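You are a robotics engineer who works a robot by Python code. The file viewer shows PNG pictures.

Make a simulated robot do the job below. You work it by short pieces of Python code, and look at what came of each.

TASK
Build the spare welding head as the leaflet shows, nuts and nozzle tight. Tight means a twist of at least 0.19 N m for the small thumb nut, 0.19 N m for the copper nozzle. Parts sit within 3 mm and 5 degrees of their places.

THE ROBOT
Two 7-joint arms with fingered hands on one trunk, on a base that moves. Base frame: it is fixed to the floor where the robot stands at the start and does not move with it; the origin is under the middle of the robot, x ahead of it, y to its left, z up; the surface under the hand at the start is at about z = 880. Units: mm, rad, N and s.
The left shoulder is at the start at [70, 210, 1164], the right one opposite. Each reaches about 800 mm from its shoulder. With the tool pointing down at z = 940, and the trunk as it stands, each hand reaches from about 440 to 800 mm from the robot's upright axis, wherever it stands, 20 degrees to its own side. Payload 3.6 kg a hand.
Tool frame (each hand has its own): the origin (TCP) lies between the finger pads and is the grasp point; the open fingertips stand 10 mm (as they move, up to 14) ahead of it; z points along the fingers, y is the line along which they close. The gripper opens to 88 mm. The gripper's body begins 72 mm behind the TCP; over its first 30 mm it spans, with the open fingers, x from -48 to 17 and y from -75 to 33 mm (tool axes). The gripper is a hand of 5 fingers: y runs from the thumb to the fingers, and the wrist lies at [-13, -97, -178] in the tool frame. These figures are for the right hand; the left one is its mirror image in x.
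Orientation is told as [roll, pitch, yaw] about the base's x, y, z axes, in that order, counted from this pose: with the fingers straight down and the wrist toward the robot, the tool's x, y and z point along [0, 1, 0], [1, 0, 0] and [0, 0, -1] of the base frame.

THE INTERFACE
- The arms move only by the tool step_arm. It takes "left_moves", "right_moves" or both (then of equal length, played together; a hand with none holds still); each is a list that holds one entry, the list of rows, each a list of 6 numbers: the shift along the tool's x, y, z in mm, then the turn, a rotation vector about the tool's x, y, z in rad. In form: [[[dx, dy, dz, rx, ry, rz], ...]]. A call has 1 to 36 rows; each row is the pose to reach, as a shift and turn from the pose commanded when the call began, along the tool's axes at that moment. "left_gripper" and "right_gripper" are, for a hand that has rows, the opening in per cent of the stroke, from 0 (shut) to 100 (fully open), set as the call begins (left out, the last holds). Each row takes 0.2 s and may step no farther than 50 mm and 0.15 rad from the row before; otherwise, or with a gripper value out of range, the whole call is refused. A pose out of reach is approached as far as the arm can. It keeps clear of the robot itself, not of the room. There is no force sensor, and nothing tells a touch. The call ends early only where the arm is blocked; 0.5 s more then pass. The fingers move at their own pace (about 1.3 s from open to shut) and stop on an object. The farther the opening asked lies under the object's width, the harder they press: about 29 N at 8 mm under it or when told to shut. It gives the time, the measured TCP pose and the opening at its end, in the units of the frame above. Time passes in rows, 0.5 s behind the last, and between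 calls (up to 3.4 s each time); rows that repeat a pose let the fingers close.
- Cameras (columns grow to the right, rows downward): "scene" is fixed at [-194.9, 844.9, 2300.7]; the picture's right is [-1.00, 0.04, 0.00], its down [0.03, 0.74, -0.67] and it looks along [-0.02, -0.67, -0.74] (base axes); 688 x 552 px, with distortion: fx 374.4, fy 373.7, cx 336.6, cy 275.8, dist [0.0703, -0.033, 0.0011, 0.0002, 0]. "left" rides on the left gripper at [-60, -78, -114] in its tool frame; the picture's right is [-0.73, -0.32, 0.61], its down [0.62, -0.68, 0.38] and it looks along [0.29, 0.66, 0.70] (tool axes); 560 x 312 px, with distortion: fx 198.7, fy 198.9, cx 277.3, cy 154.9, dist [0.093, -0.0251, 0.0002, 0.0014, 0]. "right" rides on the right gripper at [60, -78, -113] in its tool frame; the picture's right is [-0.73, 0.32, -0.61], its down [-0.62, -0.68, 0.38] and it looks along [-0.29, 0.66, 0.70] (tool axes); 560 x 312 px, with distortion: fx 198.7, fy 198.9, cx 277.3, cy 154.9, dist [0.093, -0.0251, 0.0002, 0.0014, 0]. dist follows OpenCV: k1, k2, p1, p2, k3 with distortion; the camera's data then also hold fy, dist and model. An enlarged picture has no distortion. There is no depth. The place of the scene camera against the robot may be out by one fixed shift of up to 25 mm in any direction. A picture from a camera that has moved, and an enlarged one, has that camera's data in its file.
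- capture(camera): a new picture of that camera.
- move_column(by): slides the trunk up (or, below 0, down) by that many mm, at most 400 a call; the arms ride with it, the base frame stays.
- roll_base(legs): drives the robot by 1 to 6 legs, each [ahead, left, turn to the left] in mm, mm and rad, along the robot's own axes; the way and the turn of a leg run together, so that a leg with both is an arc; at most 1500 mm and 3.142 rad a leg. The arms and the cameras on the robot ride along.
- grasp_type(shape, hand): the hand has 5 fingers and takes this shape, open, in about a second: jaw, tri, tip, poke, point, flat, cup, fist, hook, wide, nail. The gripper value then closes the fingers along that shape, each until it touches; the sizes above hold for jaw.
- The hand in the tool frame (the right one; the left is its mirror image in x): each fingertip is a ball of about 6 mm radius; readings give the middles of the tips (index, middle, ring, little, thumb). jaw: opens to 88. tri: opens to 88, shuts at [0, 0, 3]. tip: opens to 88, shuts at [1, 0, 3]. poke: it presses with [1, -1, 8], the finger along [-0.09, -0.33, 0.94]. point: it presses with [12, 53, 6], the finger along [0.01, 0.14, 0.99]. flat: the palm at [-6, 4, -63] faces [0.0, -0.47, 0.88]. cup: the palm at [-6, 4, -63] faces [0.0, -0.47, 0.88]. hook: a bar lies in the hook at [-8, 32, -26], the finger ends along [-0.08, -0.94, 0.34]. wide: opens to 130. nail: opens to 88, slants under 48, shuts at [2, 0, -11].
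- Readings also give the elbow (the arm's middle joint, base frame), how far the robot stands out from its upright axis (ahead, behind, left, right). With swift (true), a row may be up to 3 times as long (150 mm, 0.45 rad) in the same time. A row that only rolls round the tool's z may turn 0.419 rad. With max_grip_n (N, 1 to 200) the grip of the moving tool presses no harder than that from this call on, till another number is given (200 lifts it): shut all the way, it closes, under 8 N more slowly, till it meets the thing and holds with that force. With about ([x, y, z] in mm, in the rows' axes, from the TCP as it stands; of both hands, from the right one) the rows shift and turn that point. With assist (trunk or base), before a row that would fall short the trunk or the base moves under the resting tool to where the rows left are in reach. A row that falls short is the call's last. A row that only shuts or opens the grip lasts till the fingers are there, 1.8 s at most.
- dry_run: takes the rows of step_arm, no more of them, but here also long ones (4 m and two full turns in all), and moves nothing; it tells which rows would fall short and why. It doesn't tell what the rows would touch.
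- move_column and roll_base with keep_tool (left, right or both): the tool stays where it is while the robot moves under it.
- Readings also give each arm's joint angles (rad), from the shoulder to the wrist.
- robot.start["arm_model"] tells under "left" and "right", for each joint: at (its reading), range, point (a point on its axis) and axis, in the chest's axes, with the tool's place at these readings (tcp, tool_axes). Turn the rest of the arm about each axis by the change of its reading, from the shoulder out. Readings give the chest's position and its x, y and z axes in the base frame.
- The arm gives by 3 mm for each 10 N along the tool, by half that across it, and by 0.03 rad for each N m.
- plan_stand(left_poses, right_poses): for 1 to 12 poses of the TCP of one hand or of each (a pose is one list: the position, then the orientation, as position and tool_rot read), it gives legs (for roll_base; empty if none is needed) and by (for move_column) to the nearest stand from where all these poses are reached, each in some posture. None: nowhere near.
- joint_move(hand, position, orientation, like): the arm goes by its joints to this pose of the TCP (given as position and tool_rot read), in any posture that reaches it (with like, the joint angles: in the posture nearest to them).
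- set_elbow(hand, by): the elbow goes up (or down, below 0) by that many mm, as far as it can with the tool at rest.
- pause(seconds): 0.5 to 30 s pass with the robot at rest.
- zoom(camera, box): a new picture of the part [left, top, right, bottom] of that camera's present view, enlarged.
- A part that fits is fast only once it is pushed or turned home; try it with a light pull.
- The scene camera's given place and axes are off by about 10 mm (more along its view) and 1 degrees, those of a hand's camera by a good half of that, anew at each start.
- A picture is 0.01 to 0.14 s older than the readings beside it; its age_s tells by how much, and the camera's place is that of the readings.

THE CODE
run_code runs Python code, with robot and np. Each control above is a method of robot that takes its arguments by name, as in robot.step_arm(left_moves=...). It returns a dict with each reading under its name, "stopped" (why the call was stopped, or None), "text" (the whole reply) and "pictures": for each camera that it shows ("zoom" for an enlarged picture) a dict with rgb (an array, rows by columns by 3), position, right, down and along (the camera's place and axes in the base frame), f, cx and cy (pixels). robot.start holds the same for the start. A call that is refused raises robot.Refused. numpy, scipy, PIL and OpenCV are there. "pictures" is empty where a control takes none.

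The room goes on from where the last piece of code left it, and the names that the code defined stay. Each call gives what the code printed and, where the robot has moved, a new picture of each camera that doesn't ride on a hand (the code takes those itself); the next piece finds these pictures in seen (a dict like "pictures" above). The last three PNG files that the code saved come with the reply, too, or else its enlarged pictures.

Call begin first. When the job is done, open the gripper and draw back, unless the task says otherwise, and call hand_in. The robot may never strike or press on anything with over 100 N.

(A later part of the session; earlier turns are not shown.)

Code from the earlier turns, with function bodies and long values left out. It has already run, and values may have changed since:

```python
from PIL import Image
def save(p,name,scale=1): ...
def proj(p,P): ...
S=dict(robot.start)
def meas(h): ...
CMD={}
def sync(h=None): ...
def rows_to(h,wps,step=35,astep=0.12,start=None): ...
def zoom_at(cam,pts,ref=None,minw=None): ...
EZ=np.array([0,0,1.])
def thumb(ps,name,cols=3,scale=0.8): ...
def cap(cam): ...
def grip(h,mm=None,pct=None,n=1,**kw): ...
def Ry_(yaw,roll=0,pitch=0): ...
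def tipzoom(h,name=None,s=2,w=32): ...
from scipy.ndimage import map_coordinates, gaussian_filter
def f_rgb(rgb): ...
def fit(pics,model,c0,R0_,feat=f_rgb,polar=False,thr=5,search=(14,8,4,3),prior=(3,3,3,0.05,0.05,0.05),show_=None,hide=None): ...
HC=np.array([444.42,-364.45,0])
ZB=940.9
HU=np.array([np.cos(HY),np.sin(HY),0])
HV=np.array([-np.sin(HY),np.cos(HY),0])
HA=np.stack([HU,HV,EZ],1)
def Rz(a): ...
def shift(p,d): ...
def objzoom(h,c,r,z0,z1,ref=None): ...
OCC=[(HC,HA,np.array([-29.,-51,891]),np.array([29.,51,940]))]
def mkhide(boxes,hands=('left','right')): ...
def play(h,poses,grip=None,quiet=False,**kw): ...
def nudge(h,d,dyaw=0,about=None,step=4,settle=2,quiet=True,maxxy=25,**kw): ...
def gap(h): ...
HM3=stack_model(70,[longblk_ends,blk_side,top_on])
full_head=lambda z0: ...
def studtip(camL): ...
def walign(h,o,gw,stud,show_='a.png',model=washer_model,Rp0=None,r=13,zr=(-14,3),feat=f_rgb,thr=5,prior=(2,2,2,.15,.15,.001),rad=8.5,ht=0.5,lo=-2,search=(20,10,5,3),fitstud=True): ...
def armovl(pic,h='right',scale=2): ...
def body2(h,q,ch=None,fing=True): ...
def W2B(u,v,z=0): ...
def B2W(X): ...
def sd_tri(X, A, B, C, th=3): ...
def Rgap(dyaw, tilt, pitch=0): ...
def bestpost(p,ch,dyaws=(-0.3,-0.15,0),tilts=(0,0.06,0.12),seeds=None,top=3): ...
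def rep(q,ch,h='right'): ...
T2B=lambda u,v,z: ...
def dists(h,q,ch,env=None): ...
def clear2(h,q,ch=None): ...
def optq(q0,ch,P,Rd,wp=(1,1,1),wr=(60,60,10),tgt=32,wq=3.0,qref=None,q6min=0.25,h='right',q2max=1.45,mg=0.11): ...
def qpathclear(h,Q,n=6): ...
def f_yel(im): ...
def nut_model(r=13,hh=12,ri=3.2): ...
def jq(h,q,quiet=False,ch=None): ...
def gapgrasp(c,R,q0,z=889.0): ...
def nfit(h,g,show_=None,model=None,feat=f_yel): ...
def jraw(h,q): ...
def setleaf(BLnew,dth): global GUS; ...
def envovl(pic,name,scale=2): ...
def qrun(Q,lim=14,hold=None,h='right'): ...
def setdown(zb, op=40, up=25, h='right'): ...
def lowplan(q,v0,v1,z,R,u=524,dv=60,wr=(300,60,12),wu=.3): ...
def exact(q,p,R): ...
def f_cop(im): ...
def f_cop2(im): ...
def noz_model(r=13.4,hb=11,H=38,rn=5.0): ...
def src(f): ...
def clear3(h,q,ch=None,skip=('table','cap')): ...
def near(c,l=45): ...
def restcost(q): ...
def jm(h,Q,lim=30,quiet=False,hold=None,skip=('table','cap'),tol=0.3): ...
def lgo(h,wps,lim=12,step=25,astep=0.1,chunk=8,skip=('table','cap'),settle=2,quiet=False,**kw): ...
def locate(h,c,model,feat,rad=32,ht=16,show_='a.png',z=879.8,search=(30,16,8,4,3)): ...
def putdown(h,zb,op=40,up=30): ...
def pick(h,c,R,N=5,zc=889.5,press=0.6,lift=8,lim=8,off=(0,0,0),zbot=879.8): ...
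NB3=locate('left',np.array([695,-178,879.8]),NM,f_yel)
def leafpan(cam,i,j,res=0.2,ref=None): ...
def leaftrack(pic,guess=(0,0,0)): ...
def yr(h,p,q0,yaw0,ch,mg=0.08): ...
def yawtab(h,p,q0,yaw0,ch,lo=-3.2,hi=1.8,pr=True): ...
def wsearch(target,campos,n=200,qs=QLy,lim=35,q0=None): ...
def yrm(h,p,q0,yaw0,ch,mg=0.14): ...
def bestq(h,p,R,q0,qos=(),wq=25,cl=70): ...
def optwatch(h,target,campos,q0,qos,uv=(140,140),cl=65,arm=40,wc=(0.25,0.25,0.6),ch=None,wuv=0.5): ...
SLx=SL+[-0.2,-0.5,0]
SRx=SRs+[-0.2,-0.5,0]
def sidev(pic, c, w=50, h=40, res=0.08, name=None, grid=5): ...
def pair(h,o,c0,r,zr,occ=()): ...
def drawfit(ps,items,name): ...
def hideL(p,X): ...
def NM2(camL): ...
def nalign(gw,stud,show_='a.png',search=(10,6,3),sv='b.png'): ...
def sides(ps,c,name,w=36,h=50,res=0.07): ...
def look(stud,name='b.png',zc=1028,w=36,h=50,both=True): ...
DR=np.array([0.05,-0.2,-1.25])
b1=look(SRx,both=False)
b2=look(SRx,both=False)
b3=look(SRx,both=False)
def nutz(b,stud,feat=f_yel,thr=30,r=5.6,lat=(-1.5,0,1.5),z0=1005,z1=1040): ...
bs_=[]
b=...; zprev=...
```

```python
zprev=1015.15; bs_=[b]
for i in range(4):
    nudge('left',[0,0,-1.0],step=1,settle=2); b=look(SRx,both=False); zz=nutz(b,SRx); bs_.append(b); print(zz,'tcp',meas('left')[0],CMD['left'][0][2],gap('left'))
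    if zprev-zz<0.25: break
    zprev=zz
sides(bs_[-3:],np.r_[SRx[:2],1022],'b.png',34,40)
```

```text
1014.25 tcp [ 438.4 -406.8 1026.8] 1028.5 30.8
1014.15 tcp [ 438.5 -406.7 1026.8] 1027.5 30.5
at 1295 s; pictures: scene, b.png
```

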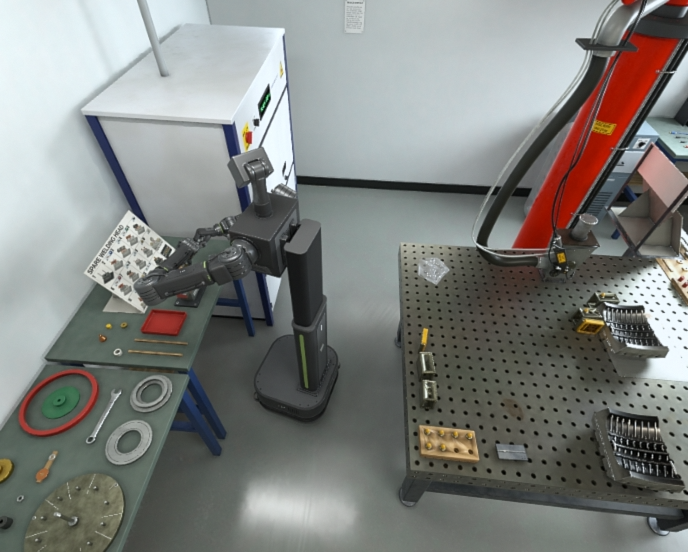

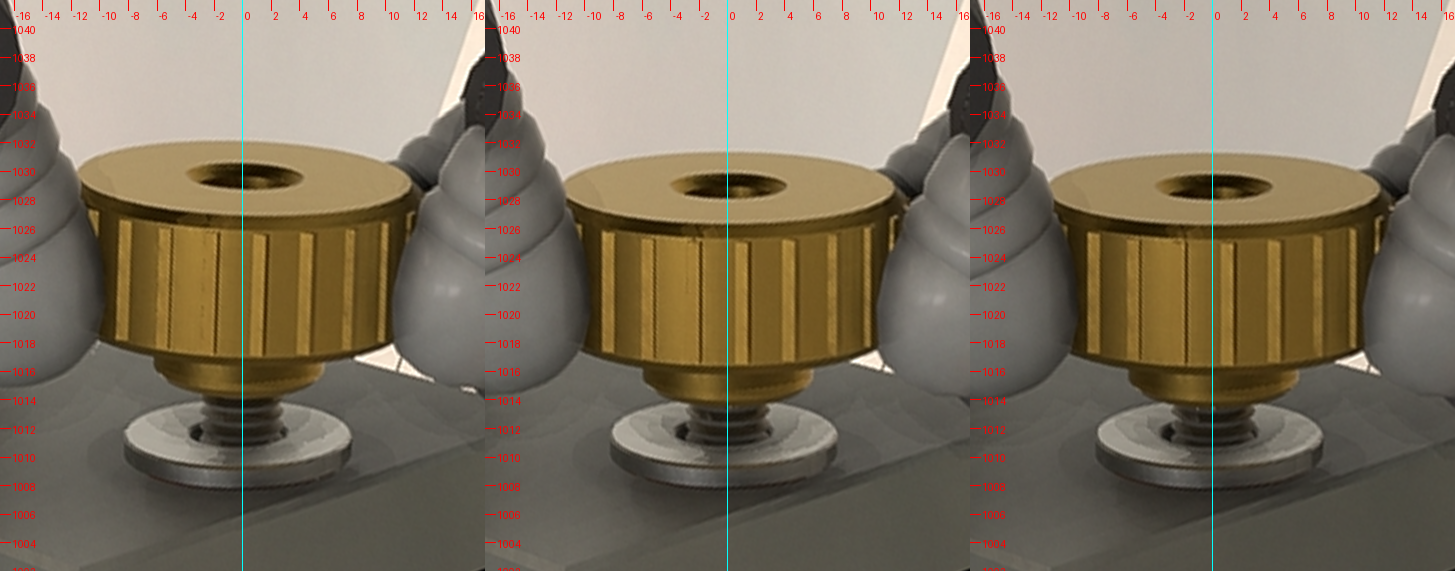

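```python
gwN=np.array([1.2,-1.0,0])
def turn(h,dyaw,gw,dz=0,astep=0.2,settle=2,**kw):
    p,R=CMD[h]; ax=p+R@np.array([gw[0],gw[1],0.]); n=max(1,int(np.ceil(abs(dyaw)/min(astep,0.145)))); ps=[]
    for i in range(1,n+1):
        Q=Rz(dyaw*i/n); ps.append((ax+Q@(p-ax)+[0,0,dz*i/n],Q@R))
    r=play(h,ps+[ps[-1]]*settle,quiet=True,**kw)
    if r['stopped']: raise RuntimeError('stopped')
def yawof(R): return float(np.arctan2(R[1,1],R[0,1]))
def st(h='left'):
    p,R=meas(h); print('t',S['t'],'tcp',p,'cmd',CMD[h][0].round(1),'yaw %.3f cmd %.3f'%(yawof(R),yawof(CMD[h][1])),'gap',gap(h),'q',np.round(S[h+'_joint angles'],2))
nudge('left',[0,0,-0.7],step=1,settle=1); b0=look(SRx,both=False); print(nutz(b0,SRx))
turn('left',-0.55,gwN); st(); b1=look(SRx,both=False); print(nutz(b1,SRx))
sides((b0,b1),np.r_[SRx[:2],1022],'b.png',34,40)
save(objzoom('right',(SRx+HC)/2,40,1005,1050),'a.png',2)
```

```text
1014.25
t 1297.2 tcp [ 436.5 -406.1 1026.7] cmd [ 438.  -406.2 1026.8] yaw -1.150 cmd -1.150 gap 30.5 q [ 1.44  0.71 -1.86  1.99  0.84 -0.76  0.82]
1014.2
at 1297 s; pictures: scene, b.png, a.png
```

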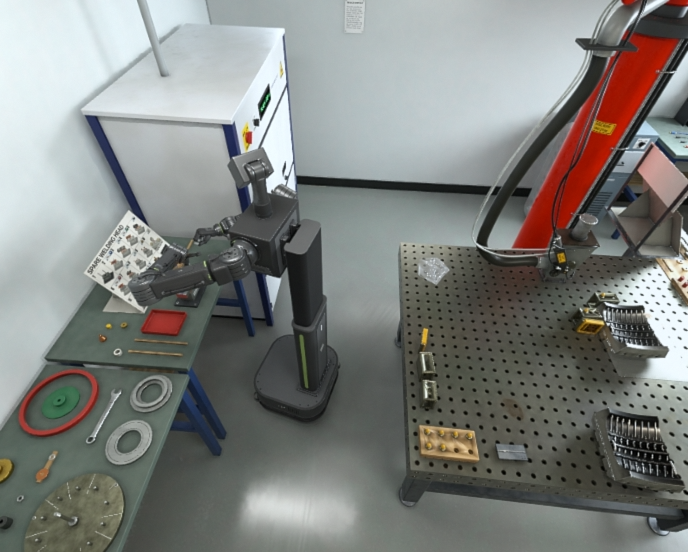

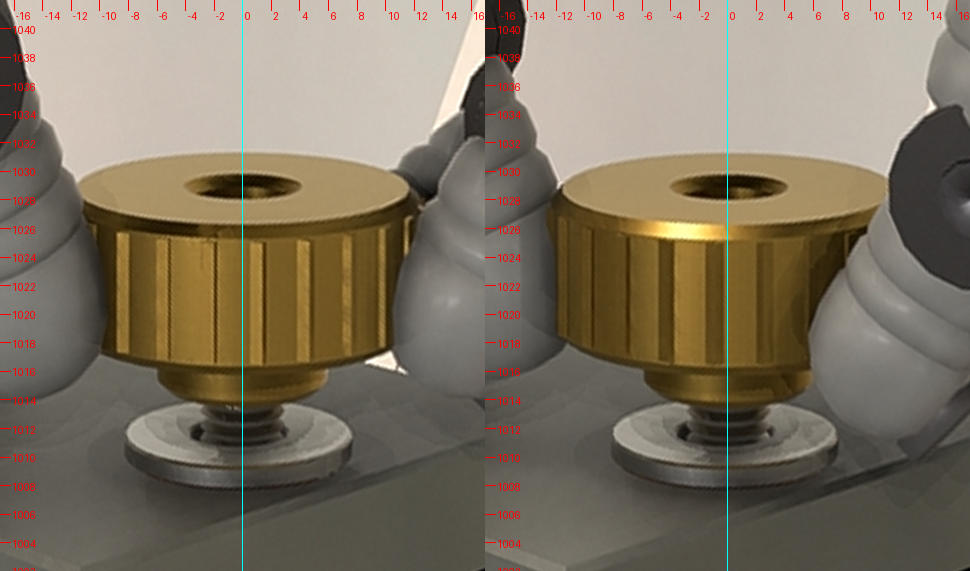

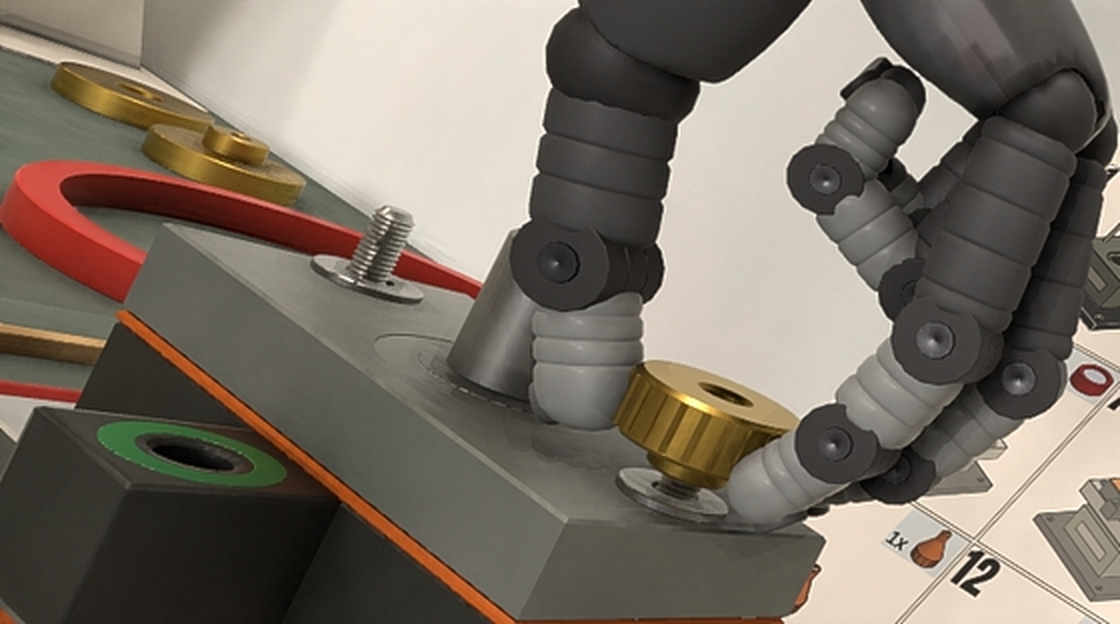

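```python
AXR=(CMD['left'][0]+CMD['left'][1]@gwN)[:2].copy(); print(AXR,SRx)
def hpose(ax,gw,yaw,z): R=Ry_(yaw); p=np.r_[ax[:2],z]-R@np.array([gw[0],gw[1],0.]); p[2]=z; return p,R
def regrip(ax,gw,yaw,z,N,op=30,up=15,h='left'):
    grip(h,op,n=2,max_grip_n=200); p,R=CMD[h]; y0=yawof(R); z0=p[2]
    ps=rows_to(h,[(np.r_[p[:2],max(z,z0)+up],R)],8,0.1); n=max(1,int(np.ceil(abs(yaw-y0)/0.14)))
    ps+=[hpose(ax,gw,y0+(yaw-y0)*i/n,max(z,z0)+up) for i in range(1,n+1)]; ps+=[ps[-1]]*2
    ps+=[hpose(ax,gw,yaw,z+up*k) for k in (0.6,0.25,0,0,0)]
    r=play(h,ps,quiet=True); assert not r['stopped']
    grip(h,pct=0,n=3,max_grip_n=N)
regrip(AXR,gwN,-0.6,1030.3,10); st(); b0=look(SRx,both=False); print(nutz(b0,SRx))
turn('left',-0.9,gwN); st(); z1_=objzoom('right',(SRx+HC)/2,40,1005,1050); z2_=objzoom('left',(SRx+HC)/2,40,1005,1040)
thumb([z1_,z2_],'a.png',2,1.3); sides((b0,),np.r_[SRx[:2],1022],'b.png',34,40)
```

```text
[ 438.682 -404.835] [ 438.73 -406.59    0.  ]
left opening 27.4 [[-7.3, 20.1, 4.2], [8.1, 21.3, 2.3], [0.4, -22.4, 3.2]]
left opening 16.9 [[-7.6, 12.4, 3.3], [8.1, 15.6, 2.9], [-0.6, -14.8, 1.2]]
t 1303.5 tcp [ 437.4 -408.2 1027.7] cmd [ 438.8 -406.4 1030.3] yaw -0.600 cmd -0.600 gap 28.8 q [ 1.34  0.62 -1.76  2.05  0.59 -1.23  1.44]
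1013.25
t 1305.6 tcp [ 436.8 -406.9 1028.7] cmd [ 437.6 -405.9 1030.3] yaw -1.501 cmd -1.500 gap 28.6 q [ 1.56  0.68 -2.    1.87  1.31 -0.51  0.18]
at 1306 s; pictures: scene, a.png, b.png
```

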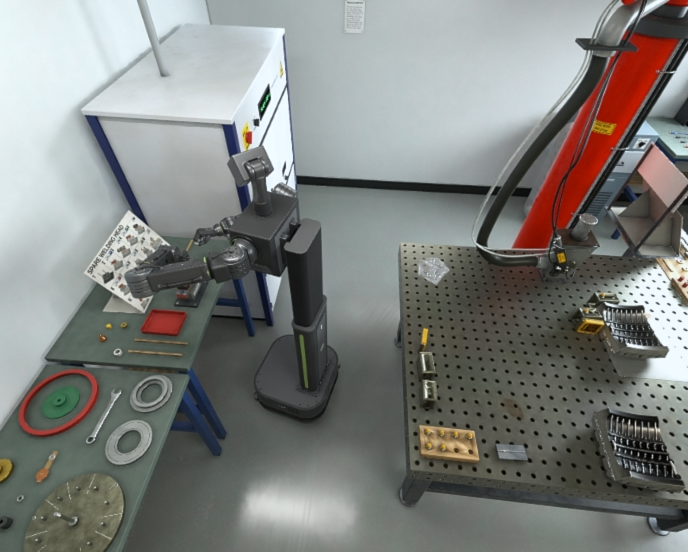

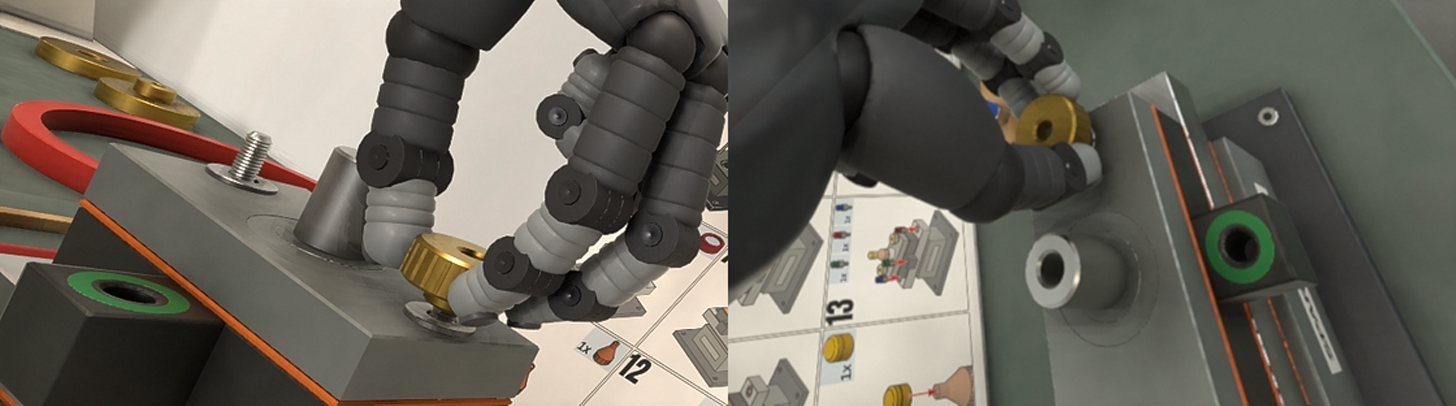

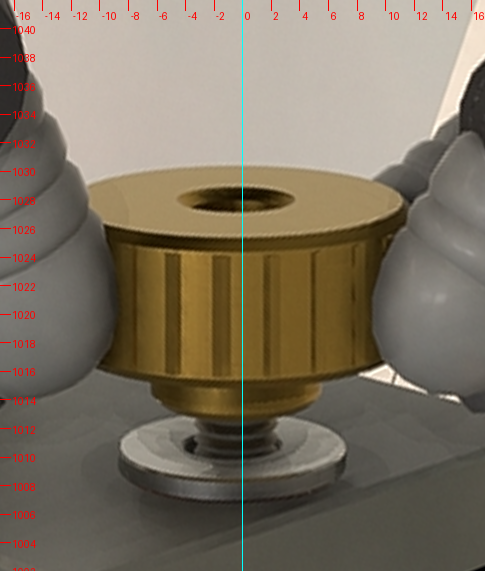

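```python
def rlook(stud,zc=1022,rad=17):
    ro=cap('right'); c0=np.r_[stud[:2],zc]
    B=zoom_at('right',[HC+HU*a+HV*b+EZ*c for a in(-46,26) for b in(-62,62) for c in(960,1035)],ro); b=objzoom('right',c0,rad,zc-18,zc+18,ro)
    c,R,info=fit([B],HM3,HC+[0,0,ZB],HA,search=(10,6,3,2),prior=(1.2,1.2,1.2,1e-4,1e-4,1e-4),hide=mkhide(OCC)); return shift(b,HC+[0,0,ZB]-c)
turn('left',-0.9,gwN); st()
regrip(AXR,gwN,-0.6,1031.3,10); st(); b1=rlook(SRx); print(nutz(b1,SRx))
turn('left',-1.8,gwN); st()
regrip(AXR,gwN,-0.6,1031.3,10); st(); b2=rlook(SRx); print(nutz(b2,SRx))
sides((b1,b2),np.r_[SRx[:2],1022],'b.png',34,40)
```

```text
t 1307.7 tcp [ 436.1 -403.3 1029.1] cmd [ 437.1 -404.6 1030.3] yaw -2.397 cmd -2.400 gap 28.2 q [ 1.4   0.56 -1.75  1.48  2.1  -1.05 -1.32]
left opening 30.7 [[-6.1, 20.1, 3.1], [7.8, 20.9, 2.5], [0.1, -21.9, 1.8]]
left opening 18.1 [[-7.8, 11.3, 3.4], [7.5, 16.3, 4.3], [-1.1, -15.9, 1.5]]
t 1316.2 tcp [ 436.3 -409.6 1030.5] cmd [ 438.8 -406.4 1031.3] yaw -0.601 cmd -0.600 gap 29.7 q [ 1.42  0.6  -1.86  2.05  0.61 -1.19  1.51]
1014.3
t 1319.3 tcp [ 436.4 -402.8 1030. ] cmd [ 437.1 -404.6 1031.3] yaw -2.397 cmd -2.400 gap 28.8 q [ 1.43  0.55 -1.79  1.48  2.13 -1.02 -1.35]
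left opening 31.0 [[-7.1, 20.4, 3.0], [7.4, 20.5, 4.0], [-0.5, -22.3, 2.0]]
left opening 19.3 [[-7.0, 14.2, 2.7], [6.6, 15.6, 1.9], [0.3, -16.4, 1.8]]
t 1327.6 tcp [ 436.8 -407.1 1029.5] cmd [ 438.8 -406.4 1031.3] yaw -0.601 cmd -0.600 gap 31.3 q [ 1.47  0.59 -1.92  2.05  0.61 -1.15  1.56]
1013.35
at 1328 s; pictures: scene, b.png
```

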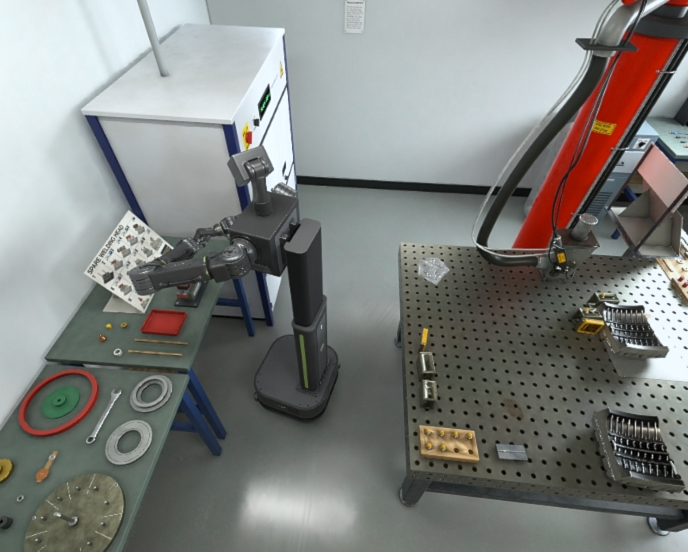

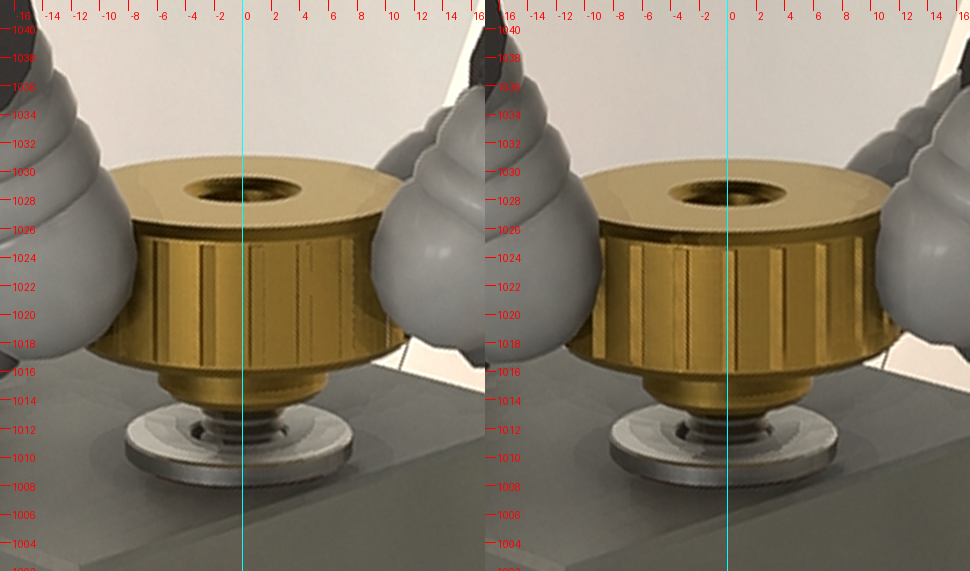

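```python
def topz(b,stud,r=11.6,lat=(-3,-1.5,0,1.5,3),z0=1020,z1=1040):
    # far top rim against the bright wall: strongest darkening going down
    c=np.r_[stud[:2],0]; d=c-b['position']; d[2]=0; d/=np.linalg.norm(d); rt=np.array([d[1],-d[0],0]); rgb=np.asarray(b['rgb']).astype(float); F=gaussian_filter(rgb[...,2],0.7); zs=np.arange(z1,z0,-0.04); out=[]
    for l in lat:
        X=c+d*np.sqrt(r*r-l*l)+rt*l+zs[:,None]*EZ; uv=proj(b,X); v=map_coordinates(F,[uv[:,1],uv[:,0]],order=1); g=v[:-8]-v[8:]; k=np.where(g>0.5*g.max())[0][0]; k=k+np.argmax(g[k:k+10]); out.append(zs[k+4])
    return round(float(np.median(out)),2)
print(topz(b1,SRx),topz(b2,SRx))
AXR=AXR+[1.5,0]; zg=1031.3; bs_=[]
for i in range(5):
    turn('left',-1.8,gwN,dz=-0.28); zg-=0.28; g_end=gap('left')
    regrip(AXR,gwN,-0.6,zg,10); b=rlook(SRx); bs_.append(b); print(i,'top',topz(b,SRx),'gap',g_end,gap('left'),meas('left')[0])
sides(bs_[::2],np.r_[SRx[:2],1022],'b.png',34,40); st()
```

```text
1028.76 1028.52
left opening 32.1 [[-7.9, 19.4, 2.9], [7.8, 21.0, 3.3], [-1.0, -21.8, 1.4]]
left opening 18.7 [[-6.8, 11.7, 2.5], [7.0, 14.3, 2.8], [-0.1, -18.1, 2.0]]
0 top 1028.2 gap 30.4 31.1 [ 439.2 -407.8 1030.2]
left opening 29.3 [[-7.3, 21.3, 4.9], [7.0, 20.8, 3.7], [1.1, -21.2, 2.0]]
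left opening 15.9 [[-8.0, 14.2, 3.1], [7.4, 15.6, 3.1], [0.1, -17.3, 2.6]]
1 top 1027.96 gap 31.2 32.2 [ 437.6 -405.4 1029.5]
left opening 27.0 [[-6.6, 20.2, 3.5], [7.0, 21.1, 3.4], [0.1, -22.7, 3.1]]
left opening 16.2 [[-7.2, 14.1, 2.5], [7.2, 14.2, 3.1], [-0.2, -16.7, 2.1]]
2 top 1027.68 gap 30.7 30.8 [ 438.6 -407.3 1030. ]
left opening 30.7 [[-6.9, 19.8, 2.5], [8.2, 21.4, 3.3], [0.0, -21.9, 2.2]]
left opening 16.2 [[-6.8, 13.3, 2.6], [6.8, 12.6, 4.5], [-0.6, -17.7, 3.5]]
3 top 1027.4 gap 30.9 30.6 [ 440.2 -405.  1028.1]
left opening 30.3 [[-6.2, 21.3, 4.7], [7.0, 20.6, 3.5], [-0.3, -21.8, 2.7]]
left opening 18.2 [[-6.7, 13.5, 4.7], [7.3, 14.2, 3.2], [0.1, -17.0, 1.7]]
4 top 1027.12 gap 29.3 30.9 [ 437.9 -406.1 1029.5]
t 1384.5 tcp [ 437.9 -406.1 1029.5] cmd [ 440.3 -406.4 1029.9] yaw -0.602 cmd -0.600 gap 30.9 q [ 1.44  0.6  -1.91  2.03  0.59 -1.14  1.53]
at 1385 s; pictures: scene, b.png
```

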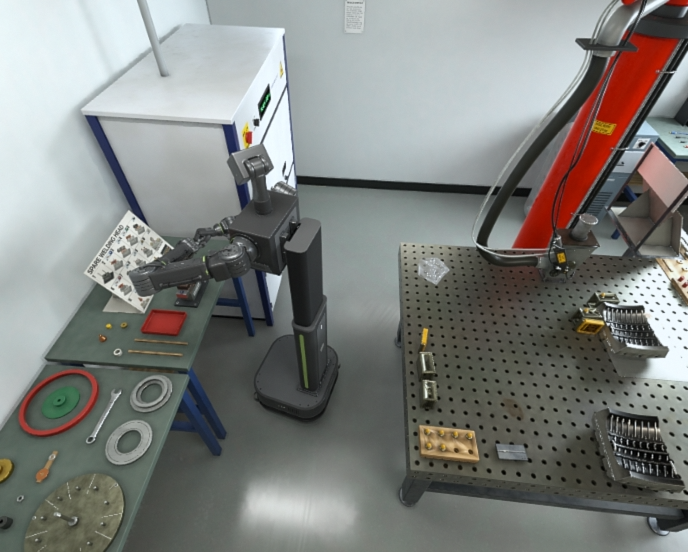

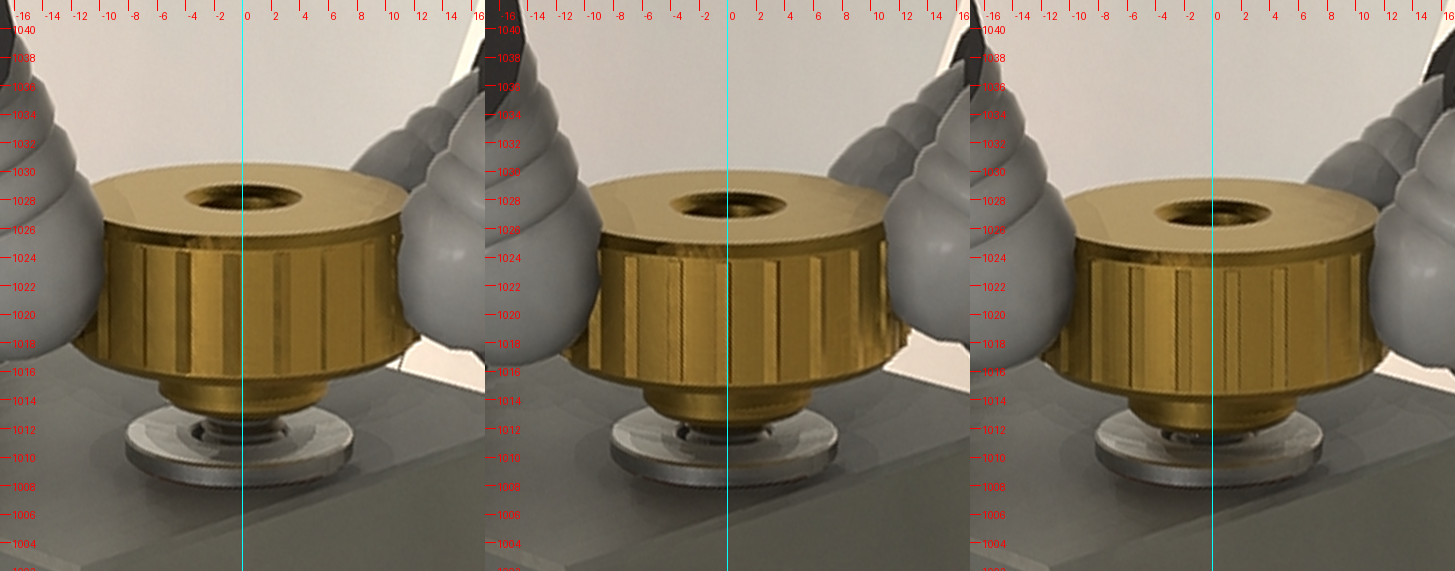

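```python
import io,contextlib
def quietly(f,*a,**k):
    with contextlib.redirect_stdout(io.StringIO()): return f(*a,**k)
tprev=1027.12; bs_=[]
for i in range(8):
    turn('left',-1.8,gwN,dz=-0.28); zg=max(zg-0.28,1028.8); g_end=gap('left'); ye=yawof(meas('left')[1])-yawof(CMD['left'][1])
    quietly(regrip,AXR,gwN,-0.6,zg,10); b=rlook(SRx); bs_.append(b); tz=topz(b,SRx); print(i,'top',tz,'d %.2f'%(tprev-tz),'gap',g_end,gap('left'),'yaw lag %.3f'%ye,meas('left')[0])
    if tprev-tz<0.16: break
    tprev=tz
sides(bs_[-3:],np.r_[SRx[:2],1022],'b.png',34,40); st()
```

```text
0 top 1026.88 d 0.24 gap 31.1 29.4 yaw lag 0.004 [ 439.1 -406.2 1028.5]
1 top 1026.56 d 0.32 gap 30.7 29.5 yaw lag 0.001 [ 439.2 -406.5 1028.2]
2 top 1026.28 d 0.28 gap 29.5 31.4 yaw lag 0.003 [ 438.2 -404.5 1028.1]
3 top 1026.04 d 0.24 gap 29.9 30.4 yaw lag -0.003 [ 437.3 -406.  1028.2]
4 top 1025.8 d 0.24 gap 29.3 29.8 yaw lag 0.001 [ 439.1 -407.3 1027.9]
5 top 1025.6 d 0.20 gap 26.1 30.2 yaw lag 0.003 [ 438.9 -407.4 1026.6]
6 top 1025.4 d 0.20 gap 24.2 31.1 yaw lag 0.000 [ 439.2 -406.2 1026.5]
7 top 1025.28 d 0.12 gap 29.9 29.2 yaw lag 0.005 [ 439.1 -405.5 1026.5]
t 1474.8 tcp [ 439.1 -405.5 1026.5] cmd [ 440.3 -406.4 1028.8] yaw -0.603 cmd -0.600 gap 29.2 q [ 1.48  0.59 -1.93  2.04  0.61 -1.14  1.55]
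at 1475 s; pictures: scene, b.png
```

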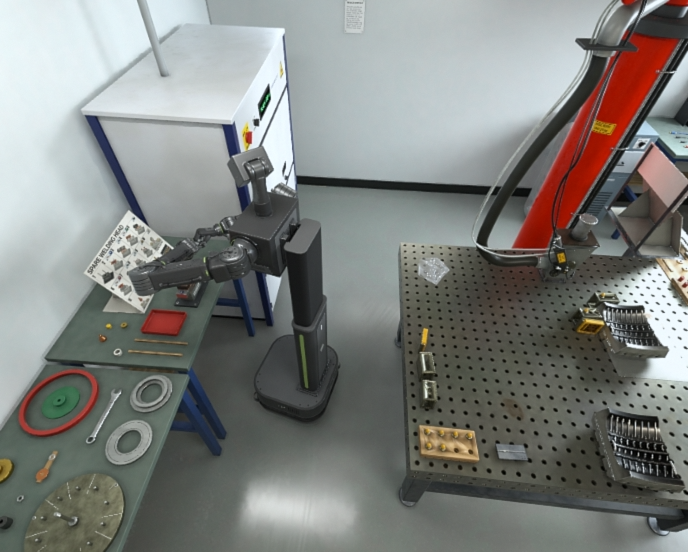

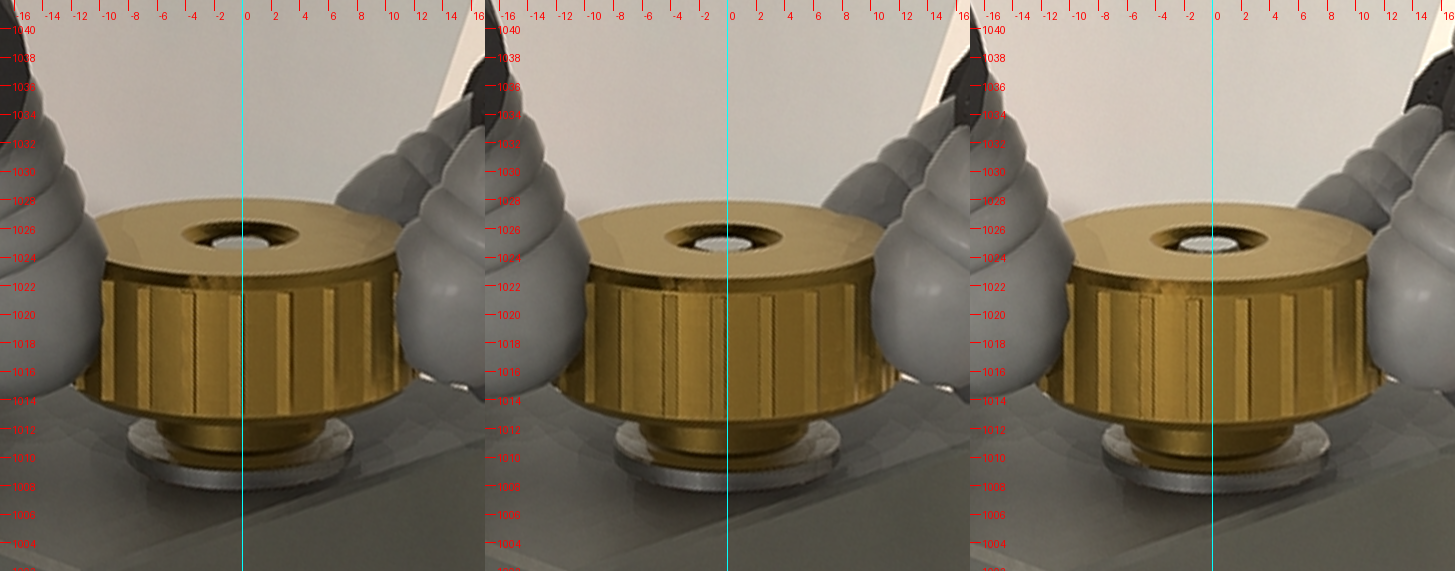

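```python
def unwrap(b,stud,r,za,zb,half=0.62,da=0.004):
    c=np.r_[stud[:2],0]; d=b['position']-c; a0=np.arctan2(d[1],d[0]); A_=a0+np.arange(-half,half,da); Z=np.linspace(zb,za,30)
    X=np.stack([c[0]+r*np.cos(A_)[None]+0*Z[:,None],c[1]+r*np.sin(A_)[None]+0*Z[:,None],Z[:,None]+0*A_[None]],-1); uv=proj(b,X.reshape(-1,3)); rgb=np.asarray(b['rgb']).astype(float)
    return A_,np.stack([map_coordinates(rgb[...,k],[uv[:,1],uv[:,0]],order=1).reshape(len(Z),-1) for k in range(3)],-1)
def ribphase(b,stud,r=12.4,za=1017,zb=1023,N=24,half=0.5):
    A_,im=unwrap(b,stud,r,za,zb,half); v=np.log(im.sum(2).mean(0)+10); g=np.abs(np.gradient(gaussian_filter(v,1))); g=np.minimum(g,np.percentile(g,92)); g-=g.mean(); w=np.hanning(len(g))
    if N is None: return [(n,round(abs((g*w*np.exp(-1j*n*A_)).sum()),3)) for n in range(18,32)]
    z=(g*w*np.exp(-1j*N*A_)).sum(); return -np.angle(z)/N
print(ribphase(bs_[-1],SRx,N=None)); print(ribphase(bs_[0],SRx,N=None,za=1019,zb=1024)); print([round(ribphase(b,SRx),3) for b in bs_])
def handyaw(h='left'):
    # true hand yaw from the hand camera's view of the stack, relative to the reading
    ro=cap(h); B=zoom_at(h,[HC+HU*a+HV*b+EZ*c for a in(-46,26) for b in(-70,70) for c in(960,1010)],ro)
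    c,R,info=fit([B],HM3,HC+[0,0,ZB],HA,search=(10,6,3,2),prior=(2,2,2,1e-4,1e-4,0.02),hide=mkhide(OCC)); dy=np.arctan2((R@HA.T)[1,0],(R@HA.T)[0,0])
    return yawof(ro['tcp'][1])-dy-yawof(CMD[h][1])
quietly(regrip,AXR,gwN,-0.6,1029.3,18); U_=[]
for i in range(7):
    if i: turn('left',-0.08,gwN,settle=2)
    b=rlook(SRx); U_.append(unwrap(b,SRx,12.4,1017,1023)[1]); print(i,'hand %.3f'%yawof(CMD['left'][1]),'rib %.3f'%ribphase(b,SRx),'lag read %.4f cam %.4f'%(yawof(meas('left')[1])-yawof(CMD['left'][1]),handyaw()),'top',topz(b,SRx),np.array(S['left_fingertips'])[[0,1,4]].tolist())
Image.fromarray(np.vstack(U_).clip(0,255).astype(np.uint8)).resize((930,630)).save('a.png')
```

```text
[(18, np.float64(0.744)), (19, np.float64(0.889)), (20, np.float64(1.022)), (21, np.float64(1.135)), (22, np.float64(1.22)), (23, np.float64(1.271)), (24, np.float64(1.285)), (25, np.float64(1.26)), (26, np.float64(1.199)), (27, np.float64(1.106)), (28, np.float64(0.988)), (29, np.float64(0.851)), (30, np.float64(0.706)), (31, np.float64(0.561))]
[(18, np.float64(0.769)), (19, np.float64(0.912)), (20, np.float64(1.052)), (21, np.float64(1.182)), (22, np.float64(1.292)), (23, np.float64(1.376)), (24, np.float64(1.427)), (25, np.float64(1.442)), (26, np.float64(1.419)), (27, np.float64(1.359)), (28, np.float64(1.266)), (29, np.float64(1.147)), (30, np.float64(1.007)), (31, np.float64(0.856))]
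[np.float64(-0.103), np.float64(-0.063), np.float64(-0.015), np.float64(-0.1), np.float64(-0.08), np.float64(0.121), np.float64(0.086), np.float64(0.052)]
0 hand -0.600 rib 0.054 lag read 0.0000 cam 0.0010 top 1025.36 [[-8.1, 12.6, 4.2], [6.9, 14.4, 3.2], [-0.8, -16.5, 1.7]]
1 hand -0.680 rib 0.048 lag read 0.0060 cam 0.0046 top 1025.36 [[-6.5, 13.7, 3.2], [6.9, 14.4, 3.2], [-0.8, -16.5, 1.7]]
2 hand -0.760 rib 0.039 lag read 0.0020 cam 0.0035 top 1025.28 [[-6.5, 13.7, 3.2], [6.4, 13.3, 3.6], [-1.8, -15.5, 2.7]]
3 hand -0.840 rib -0.048 lag read 0.0070 cam 0.0098 top 1025.28 [[-6.5, 13.7, 3.2], [8.0, 13.8, 3.0], [-1.2, -15.9, 3.6]]
4 hand -0.920 rib 0.104 lag read 0.0010 cam 0.0029 top 1025.24 [[-8.2, 12.0, 2.8], [8.0, 13.8, 3.0], [-0.3, -16.1, 2.6]]
5 hand -1.000 rib 0.063 lag read 0.0040 cam 0.0072 top 1025.32 [[-6.8, 12.0, 3.4], [7.8, 13.4, 2.4], [-0.3, -16.1, 2.6]]
6 hand -1.080 rib -0.017 lag read 0.0050 cam 0.0066 top 1025.28 [[-6.8, 12.0, 3.4], [7.8, 13.4, 2.4], [-0.3, -16.1, 2.6]]
at 1486 s; pictures: scene, a.png
```

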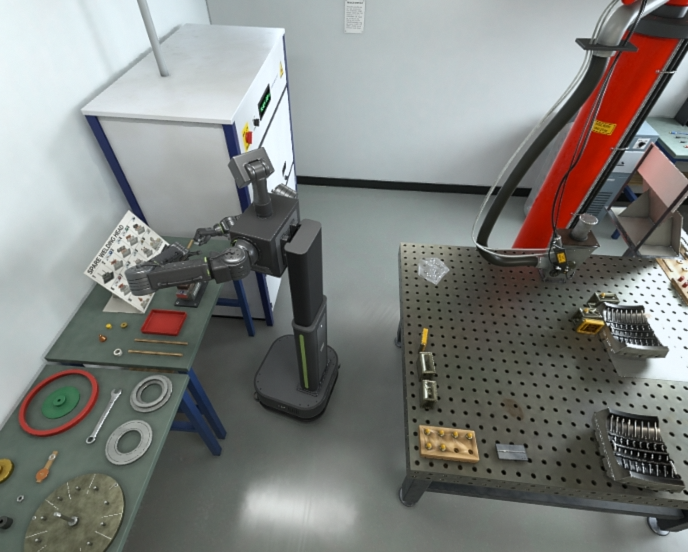

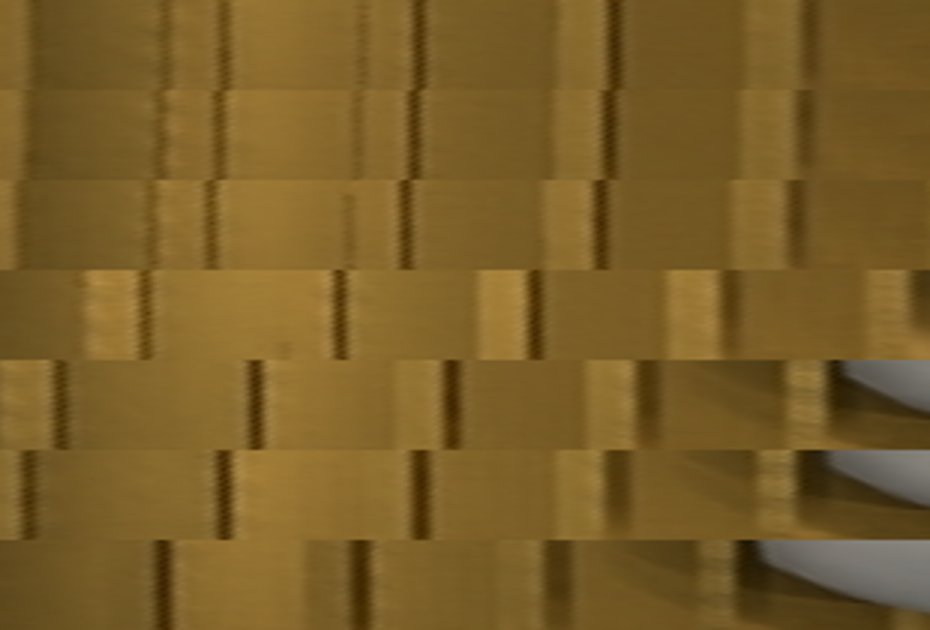

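```python
def tighten(ax,gw,stud,zg,N,y0=-0.6,n=5,dy=0.12,rib=None,lagf=None,op=30):
    rib=rib or (lambda b:ribphase(b,stud))
    quietly(regrip,ax,gw,y0,zg,N,op); b=rlook(stud); ph=rib(b); adv=[]; lag=[(lagf or handyaw)()]; per=2*np.pi/24
    for i in range(n):
        turn('left',-dy,gw,settle=2); b=rlook(stud); p2=rib(b); d=((ph-p2)+0.05)%per-0.05; ph=p2; adv.append(d); lag.append((lagf or handyaw)())
    print('N',N,'adv',np.round(adv,3),'sum %.2f'%sum(adv),'lag',np.round(lag,4),'gap',gap('left'),'t',S['t']); return sum(adv),b
for k in range(3):
    a_,b=tighten(AXR,gwN,SRx,1029.3,24); print('top',topz(b,SRx))
sides((b,),np.r_[SRx[:2],1022],'b.png',34,40)
```

```text
N 24 adv [-0.006  0.071  0.145  0.196  0.054] sum 0.46 lag [0.003 0.007 0.006 0.004 0.015 0.009] gap 26.8 t 1496.2
top 1025.32
N 24 adv [0.006 0.031 0.1   0.14  0.015] sum 0.29 lag [0.    0.003 0.004 0.005 0.007 0.01 ] gap 28.1 t 1506.5
top 1025.24
N 24 adv [-0.004  0.006 -0.004  0.002  0.006] sum 0.01 lag [ 0.    -0.     0.009  0.014  0.016  0.02 ] gap 21.1 t 1518.0
top 1025.2
at 1518 s; pictures: scene, b.png
```

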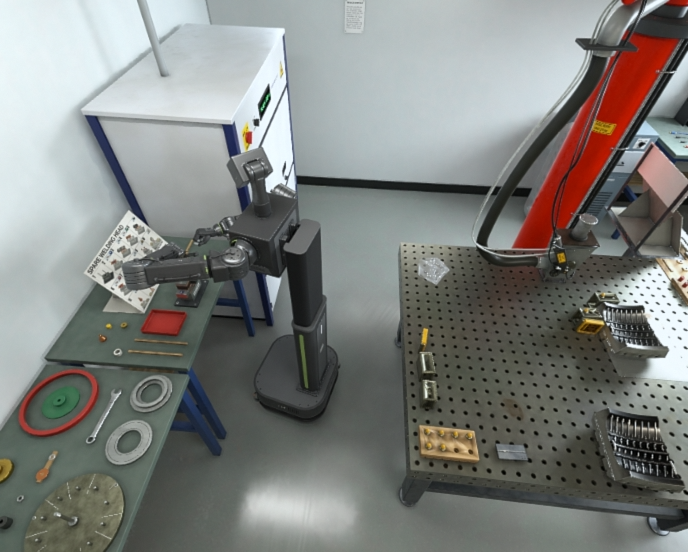

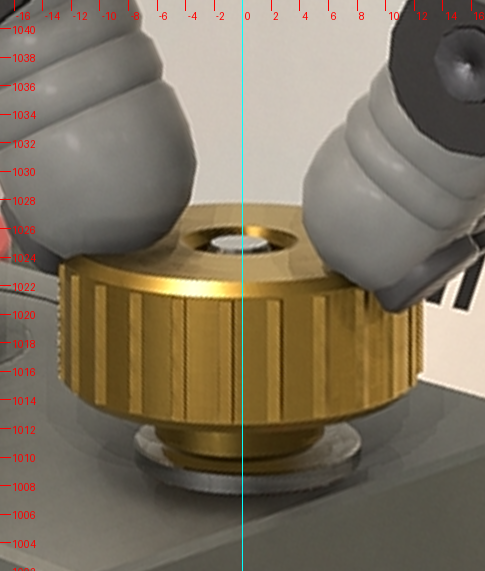

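```python
for k in range(2):
    a_,b=tighten(AXR,gwN,SRx,1025.8,24,y0=-0.55); print('top',topz(b,SRx),meas('left')[0],np.array(S['left_fingertips'])[[0,1,4]].tolist())
    sides((b,),np.r_[SRx[:2],1022],'ab'[k]+'.png',44,40)
```

```text
N 24 adv [ 0.003  0.01  -0.004  0.001  0.004] sum 0.01 lag [0.001 0.001 0.008 0.007 0.015 0.021] gap 29.9 t 1529.3
top 1025.16 [ 439.9 -403.5 1022.4] [[-6.9, 15.1, 3.3], [8.5, 12.4, 3.1], [-5.0, -16.1, 1.3]]
N 24 adv [-0.001  0.     0.003 -0.001  0.016] sum 0.02 lag [-0.001  0.007  0.01   0.011  0.015  0.007] gap 25.9 t 1539.8
top 1025.2 [ 435.9 -406.1 1024.6] [[-9.5, 11.1, 3.4], [10.7, 14.3, 3.0], [-3.2, -13.2, 2.0]]
at 1540 s; pictures: scene, a.png, b.png
```

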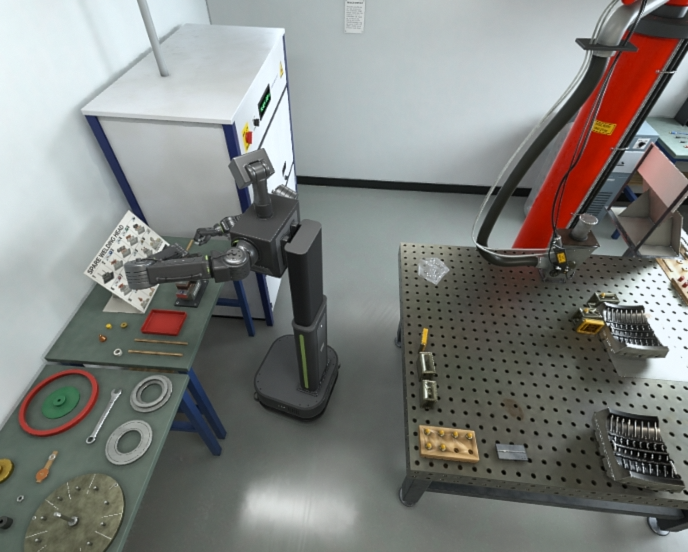

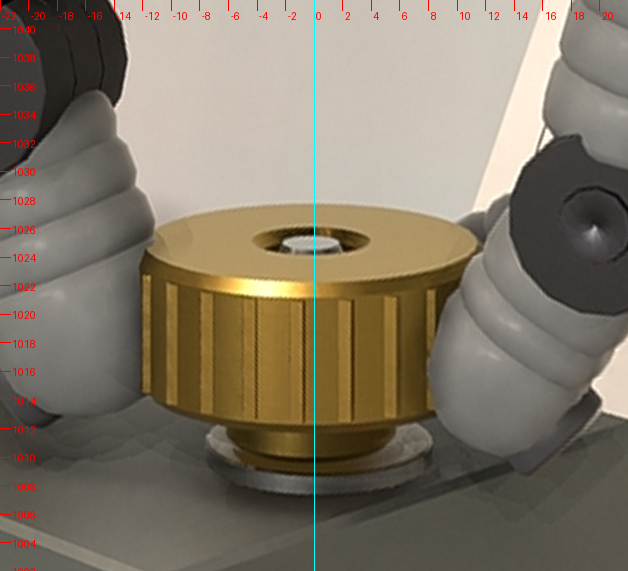

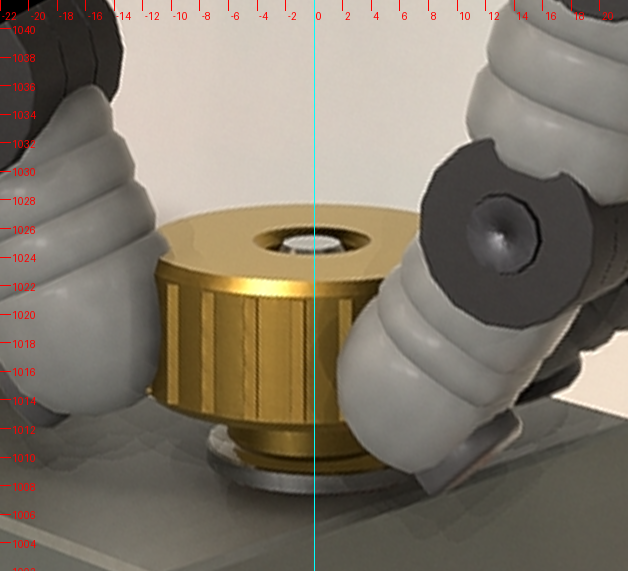

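```python
turn('left',0.15,gwN,settle=1)
grip('left',30,n=2,max_grip_n=200); nudge('left',[0,0,50],step=8); grip('left',38,n=1)
bR0=rlook(SRx); print('top',topz(bR0,SRx),'rib',ribphase(bR0,SRx))
sync('left')
lgo('left',[(np.array([520,-280,1080]),Ry_(-0.6)),(np.array([650,-170,1020]),Ry_(-0.5)),(np.r_[NB3[:2],928],Ry_(-0.5))],lim=20,step=30)
def NM3(camL): return NM2(camL)
cB=locate('left',NB3,NM2,f_rgb,search=(20,10,6,3))
```

```text
left opening 30.6 [[-5.8, 21.2, 3.4], [7.4, 21.0, 2.8], [0.2, -22.2, 2.5]]
left opening 36.8 [[-7.5, 25.3, 3.3], [7.4, 25.2, 3.1], [0.0, -26.2, 3.1]]
top 1025.08 rib 0.07719251798941412
left t 1551.7 W [341.4 616.3 927.2] err [ 0.8  1.4 -0.8] gap 51.5 q [ 1.4   0.78 -2.1   1.05  1.62 -0.32  0.26] {'leaf': 44.8, 'studL': 44.2, 'studR': 44.6, 'stub': 32.7}
found [ 698.2 -181.3  879.8] [339.4 614.3 879.8] moved [-1.4 -0.3  0. ] [(94, 51)]
at 1552 s; pictures: scene, a.png
```

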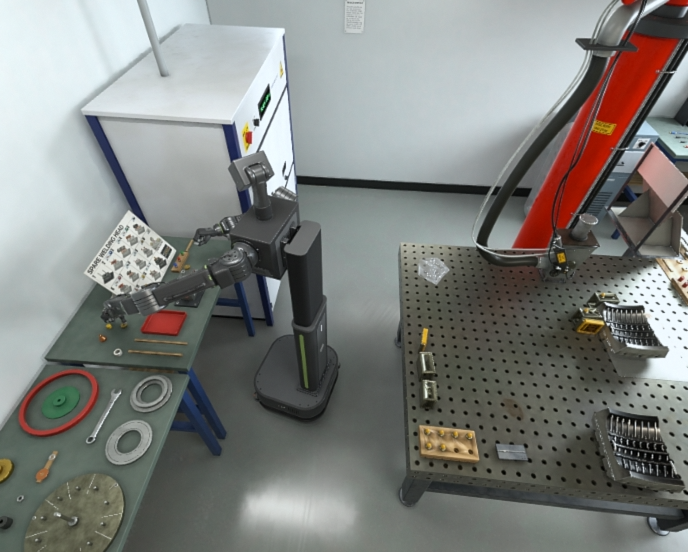

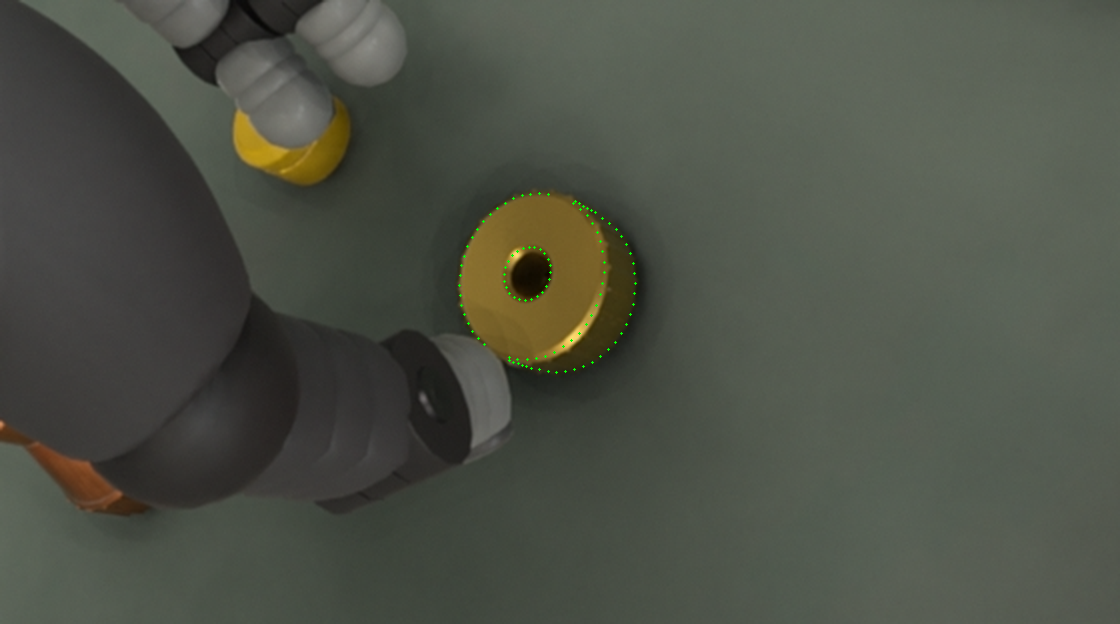

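```python
gB=pick('left',cB,Ry_(-0.5),N=6,off=(0.5,-1,0)); assert gap('left')>27
z1_=tipzoom('left',w=28)
gwB=np.array([1.2,-1.0,0]); pS,RS=hpose(SLx,gwB,-0.55,1075)
lgo('left',[(np.r_[cB[:2],960],Ry_(-0.5)),(np.array([600,-210,1060]),Ry_(-0.55)),(pS,RS)],lim=20,step=30)
assert gap('left')>27
nudge('left',[0,0,-32],step=8,settle=4); st()
ab=look(SLx,zc=1030)
```

```text
descend: bias [ 1.3  1.5 -0.6] now [ 698.6 -181.5  888.2] cmd [ 698.8 -182.3  888.9]
left opening 18.9 [[-7.8, 14.3, 2.8], [6.7, 15.4, 2.9], [0.3, -17.0, 2.3]]
gap 31.9 nominal [ 0.  -0.3  8.2]
left t 1563.5 W [ 109.   440.4 1078.2] err [-3.1  1.6  3.2] gap 30.1 q [ 1.71  0.88 -1.98  2.28  0.76 -1.14  1.48] {'leaf': 32.6, 'studL': 44.8, 'stub': 35.7}
t 1565.2 tcp [ 448.7 -325.4 1044.2] cmd [ 449.9 -324.9 1043. ] yaw -0.544 cmd -0.550 gap 30.1 q [ 1.64  0.85 -2.02  2.24  0.66 -1.11  1.53]
  cam shift [-1.01 -0.76  0.05] [(1089, 775)]
  cam shift [ 0.44 -0.12 -0.2 ] [(1171, 741)]
at 1565 s; pictures: scene, b.png
```

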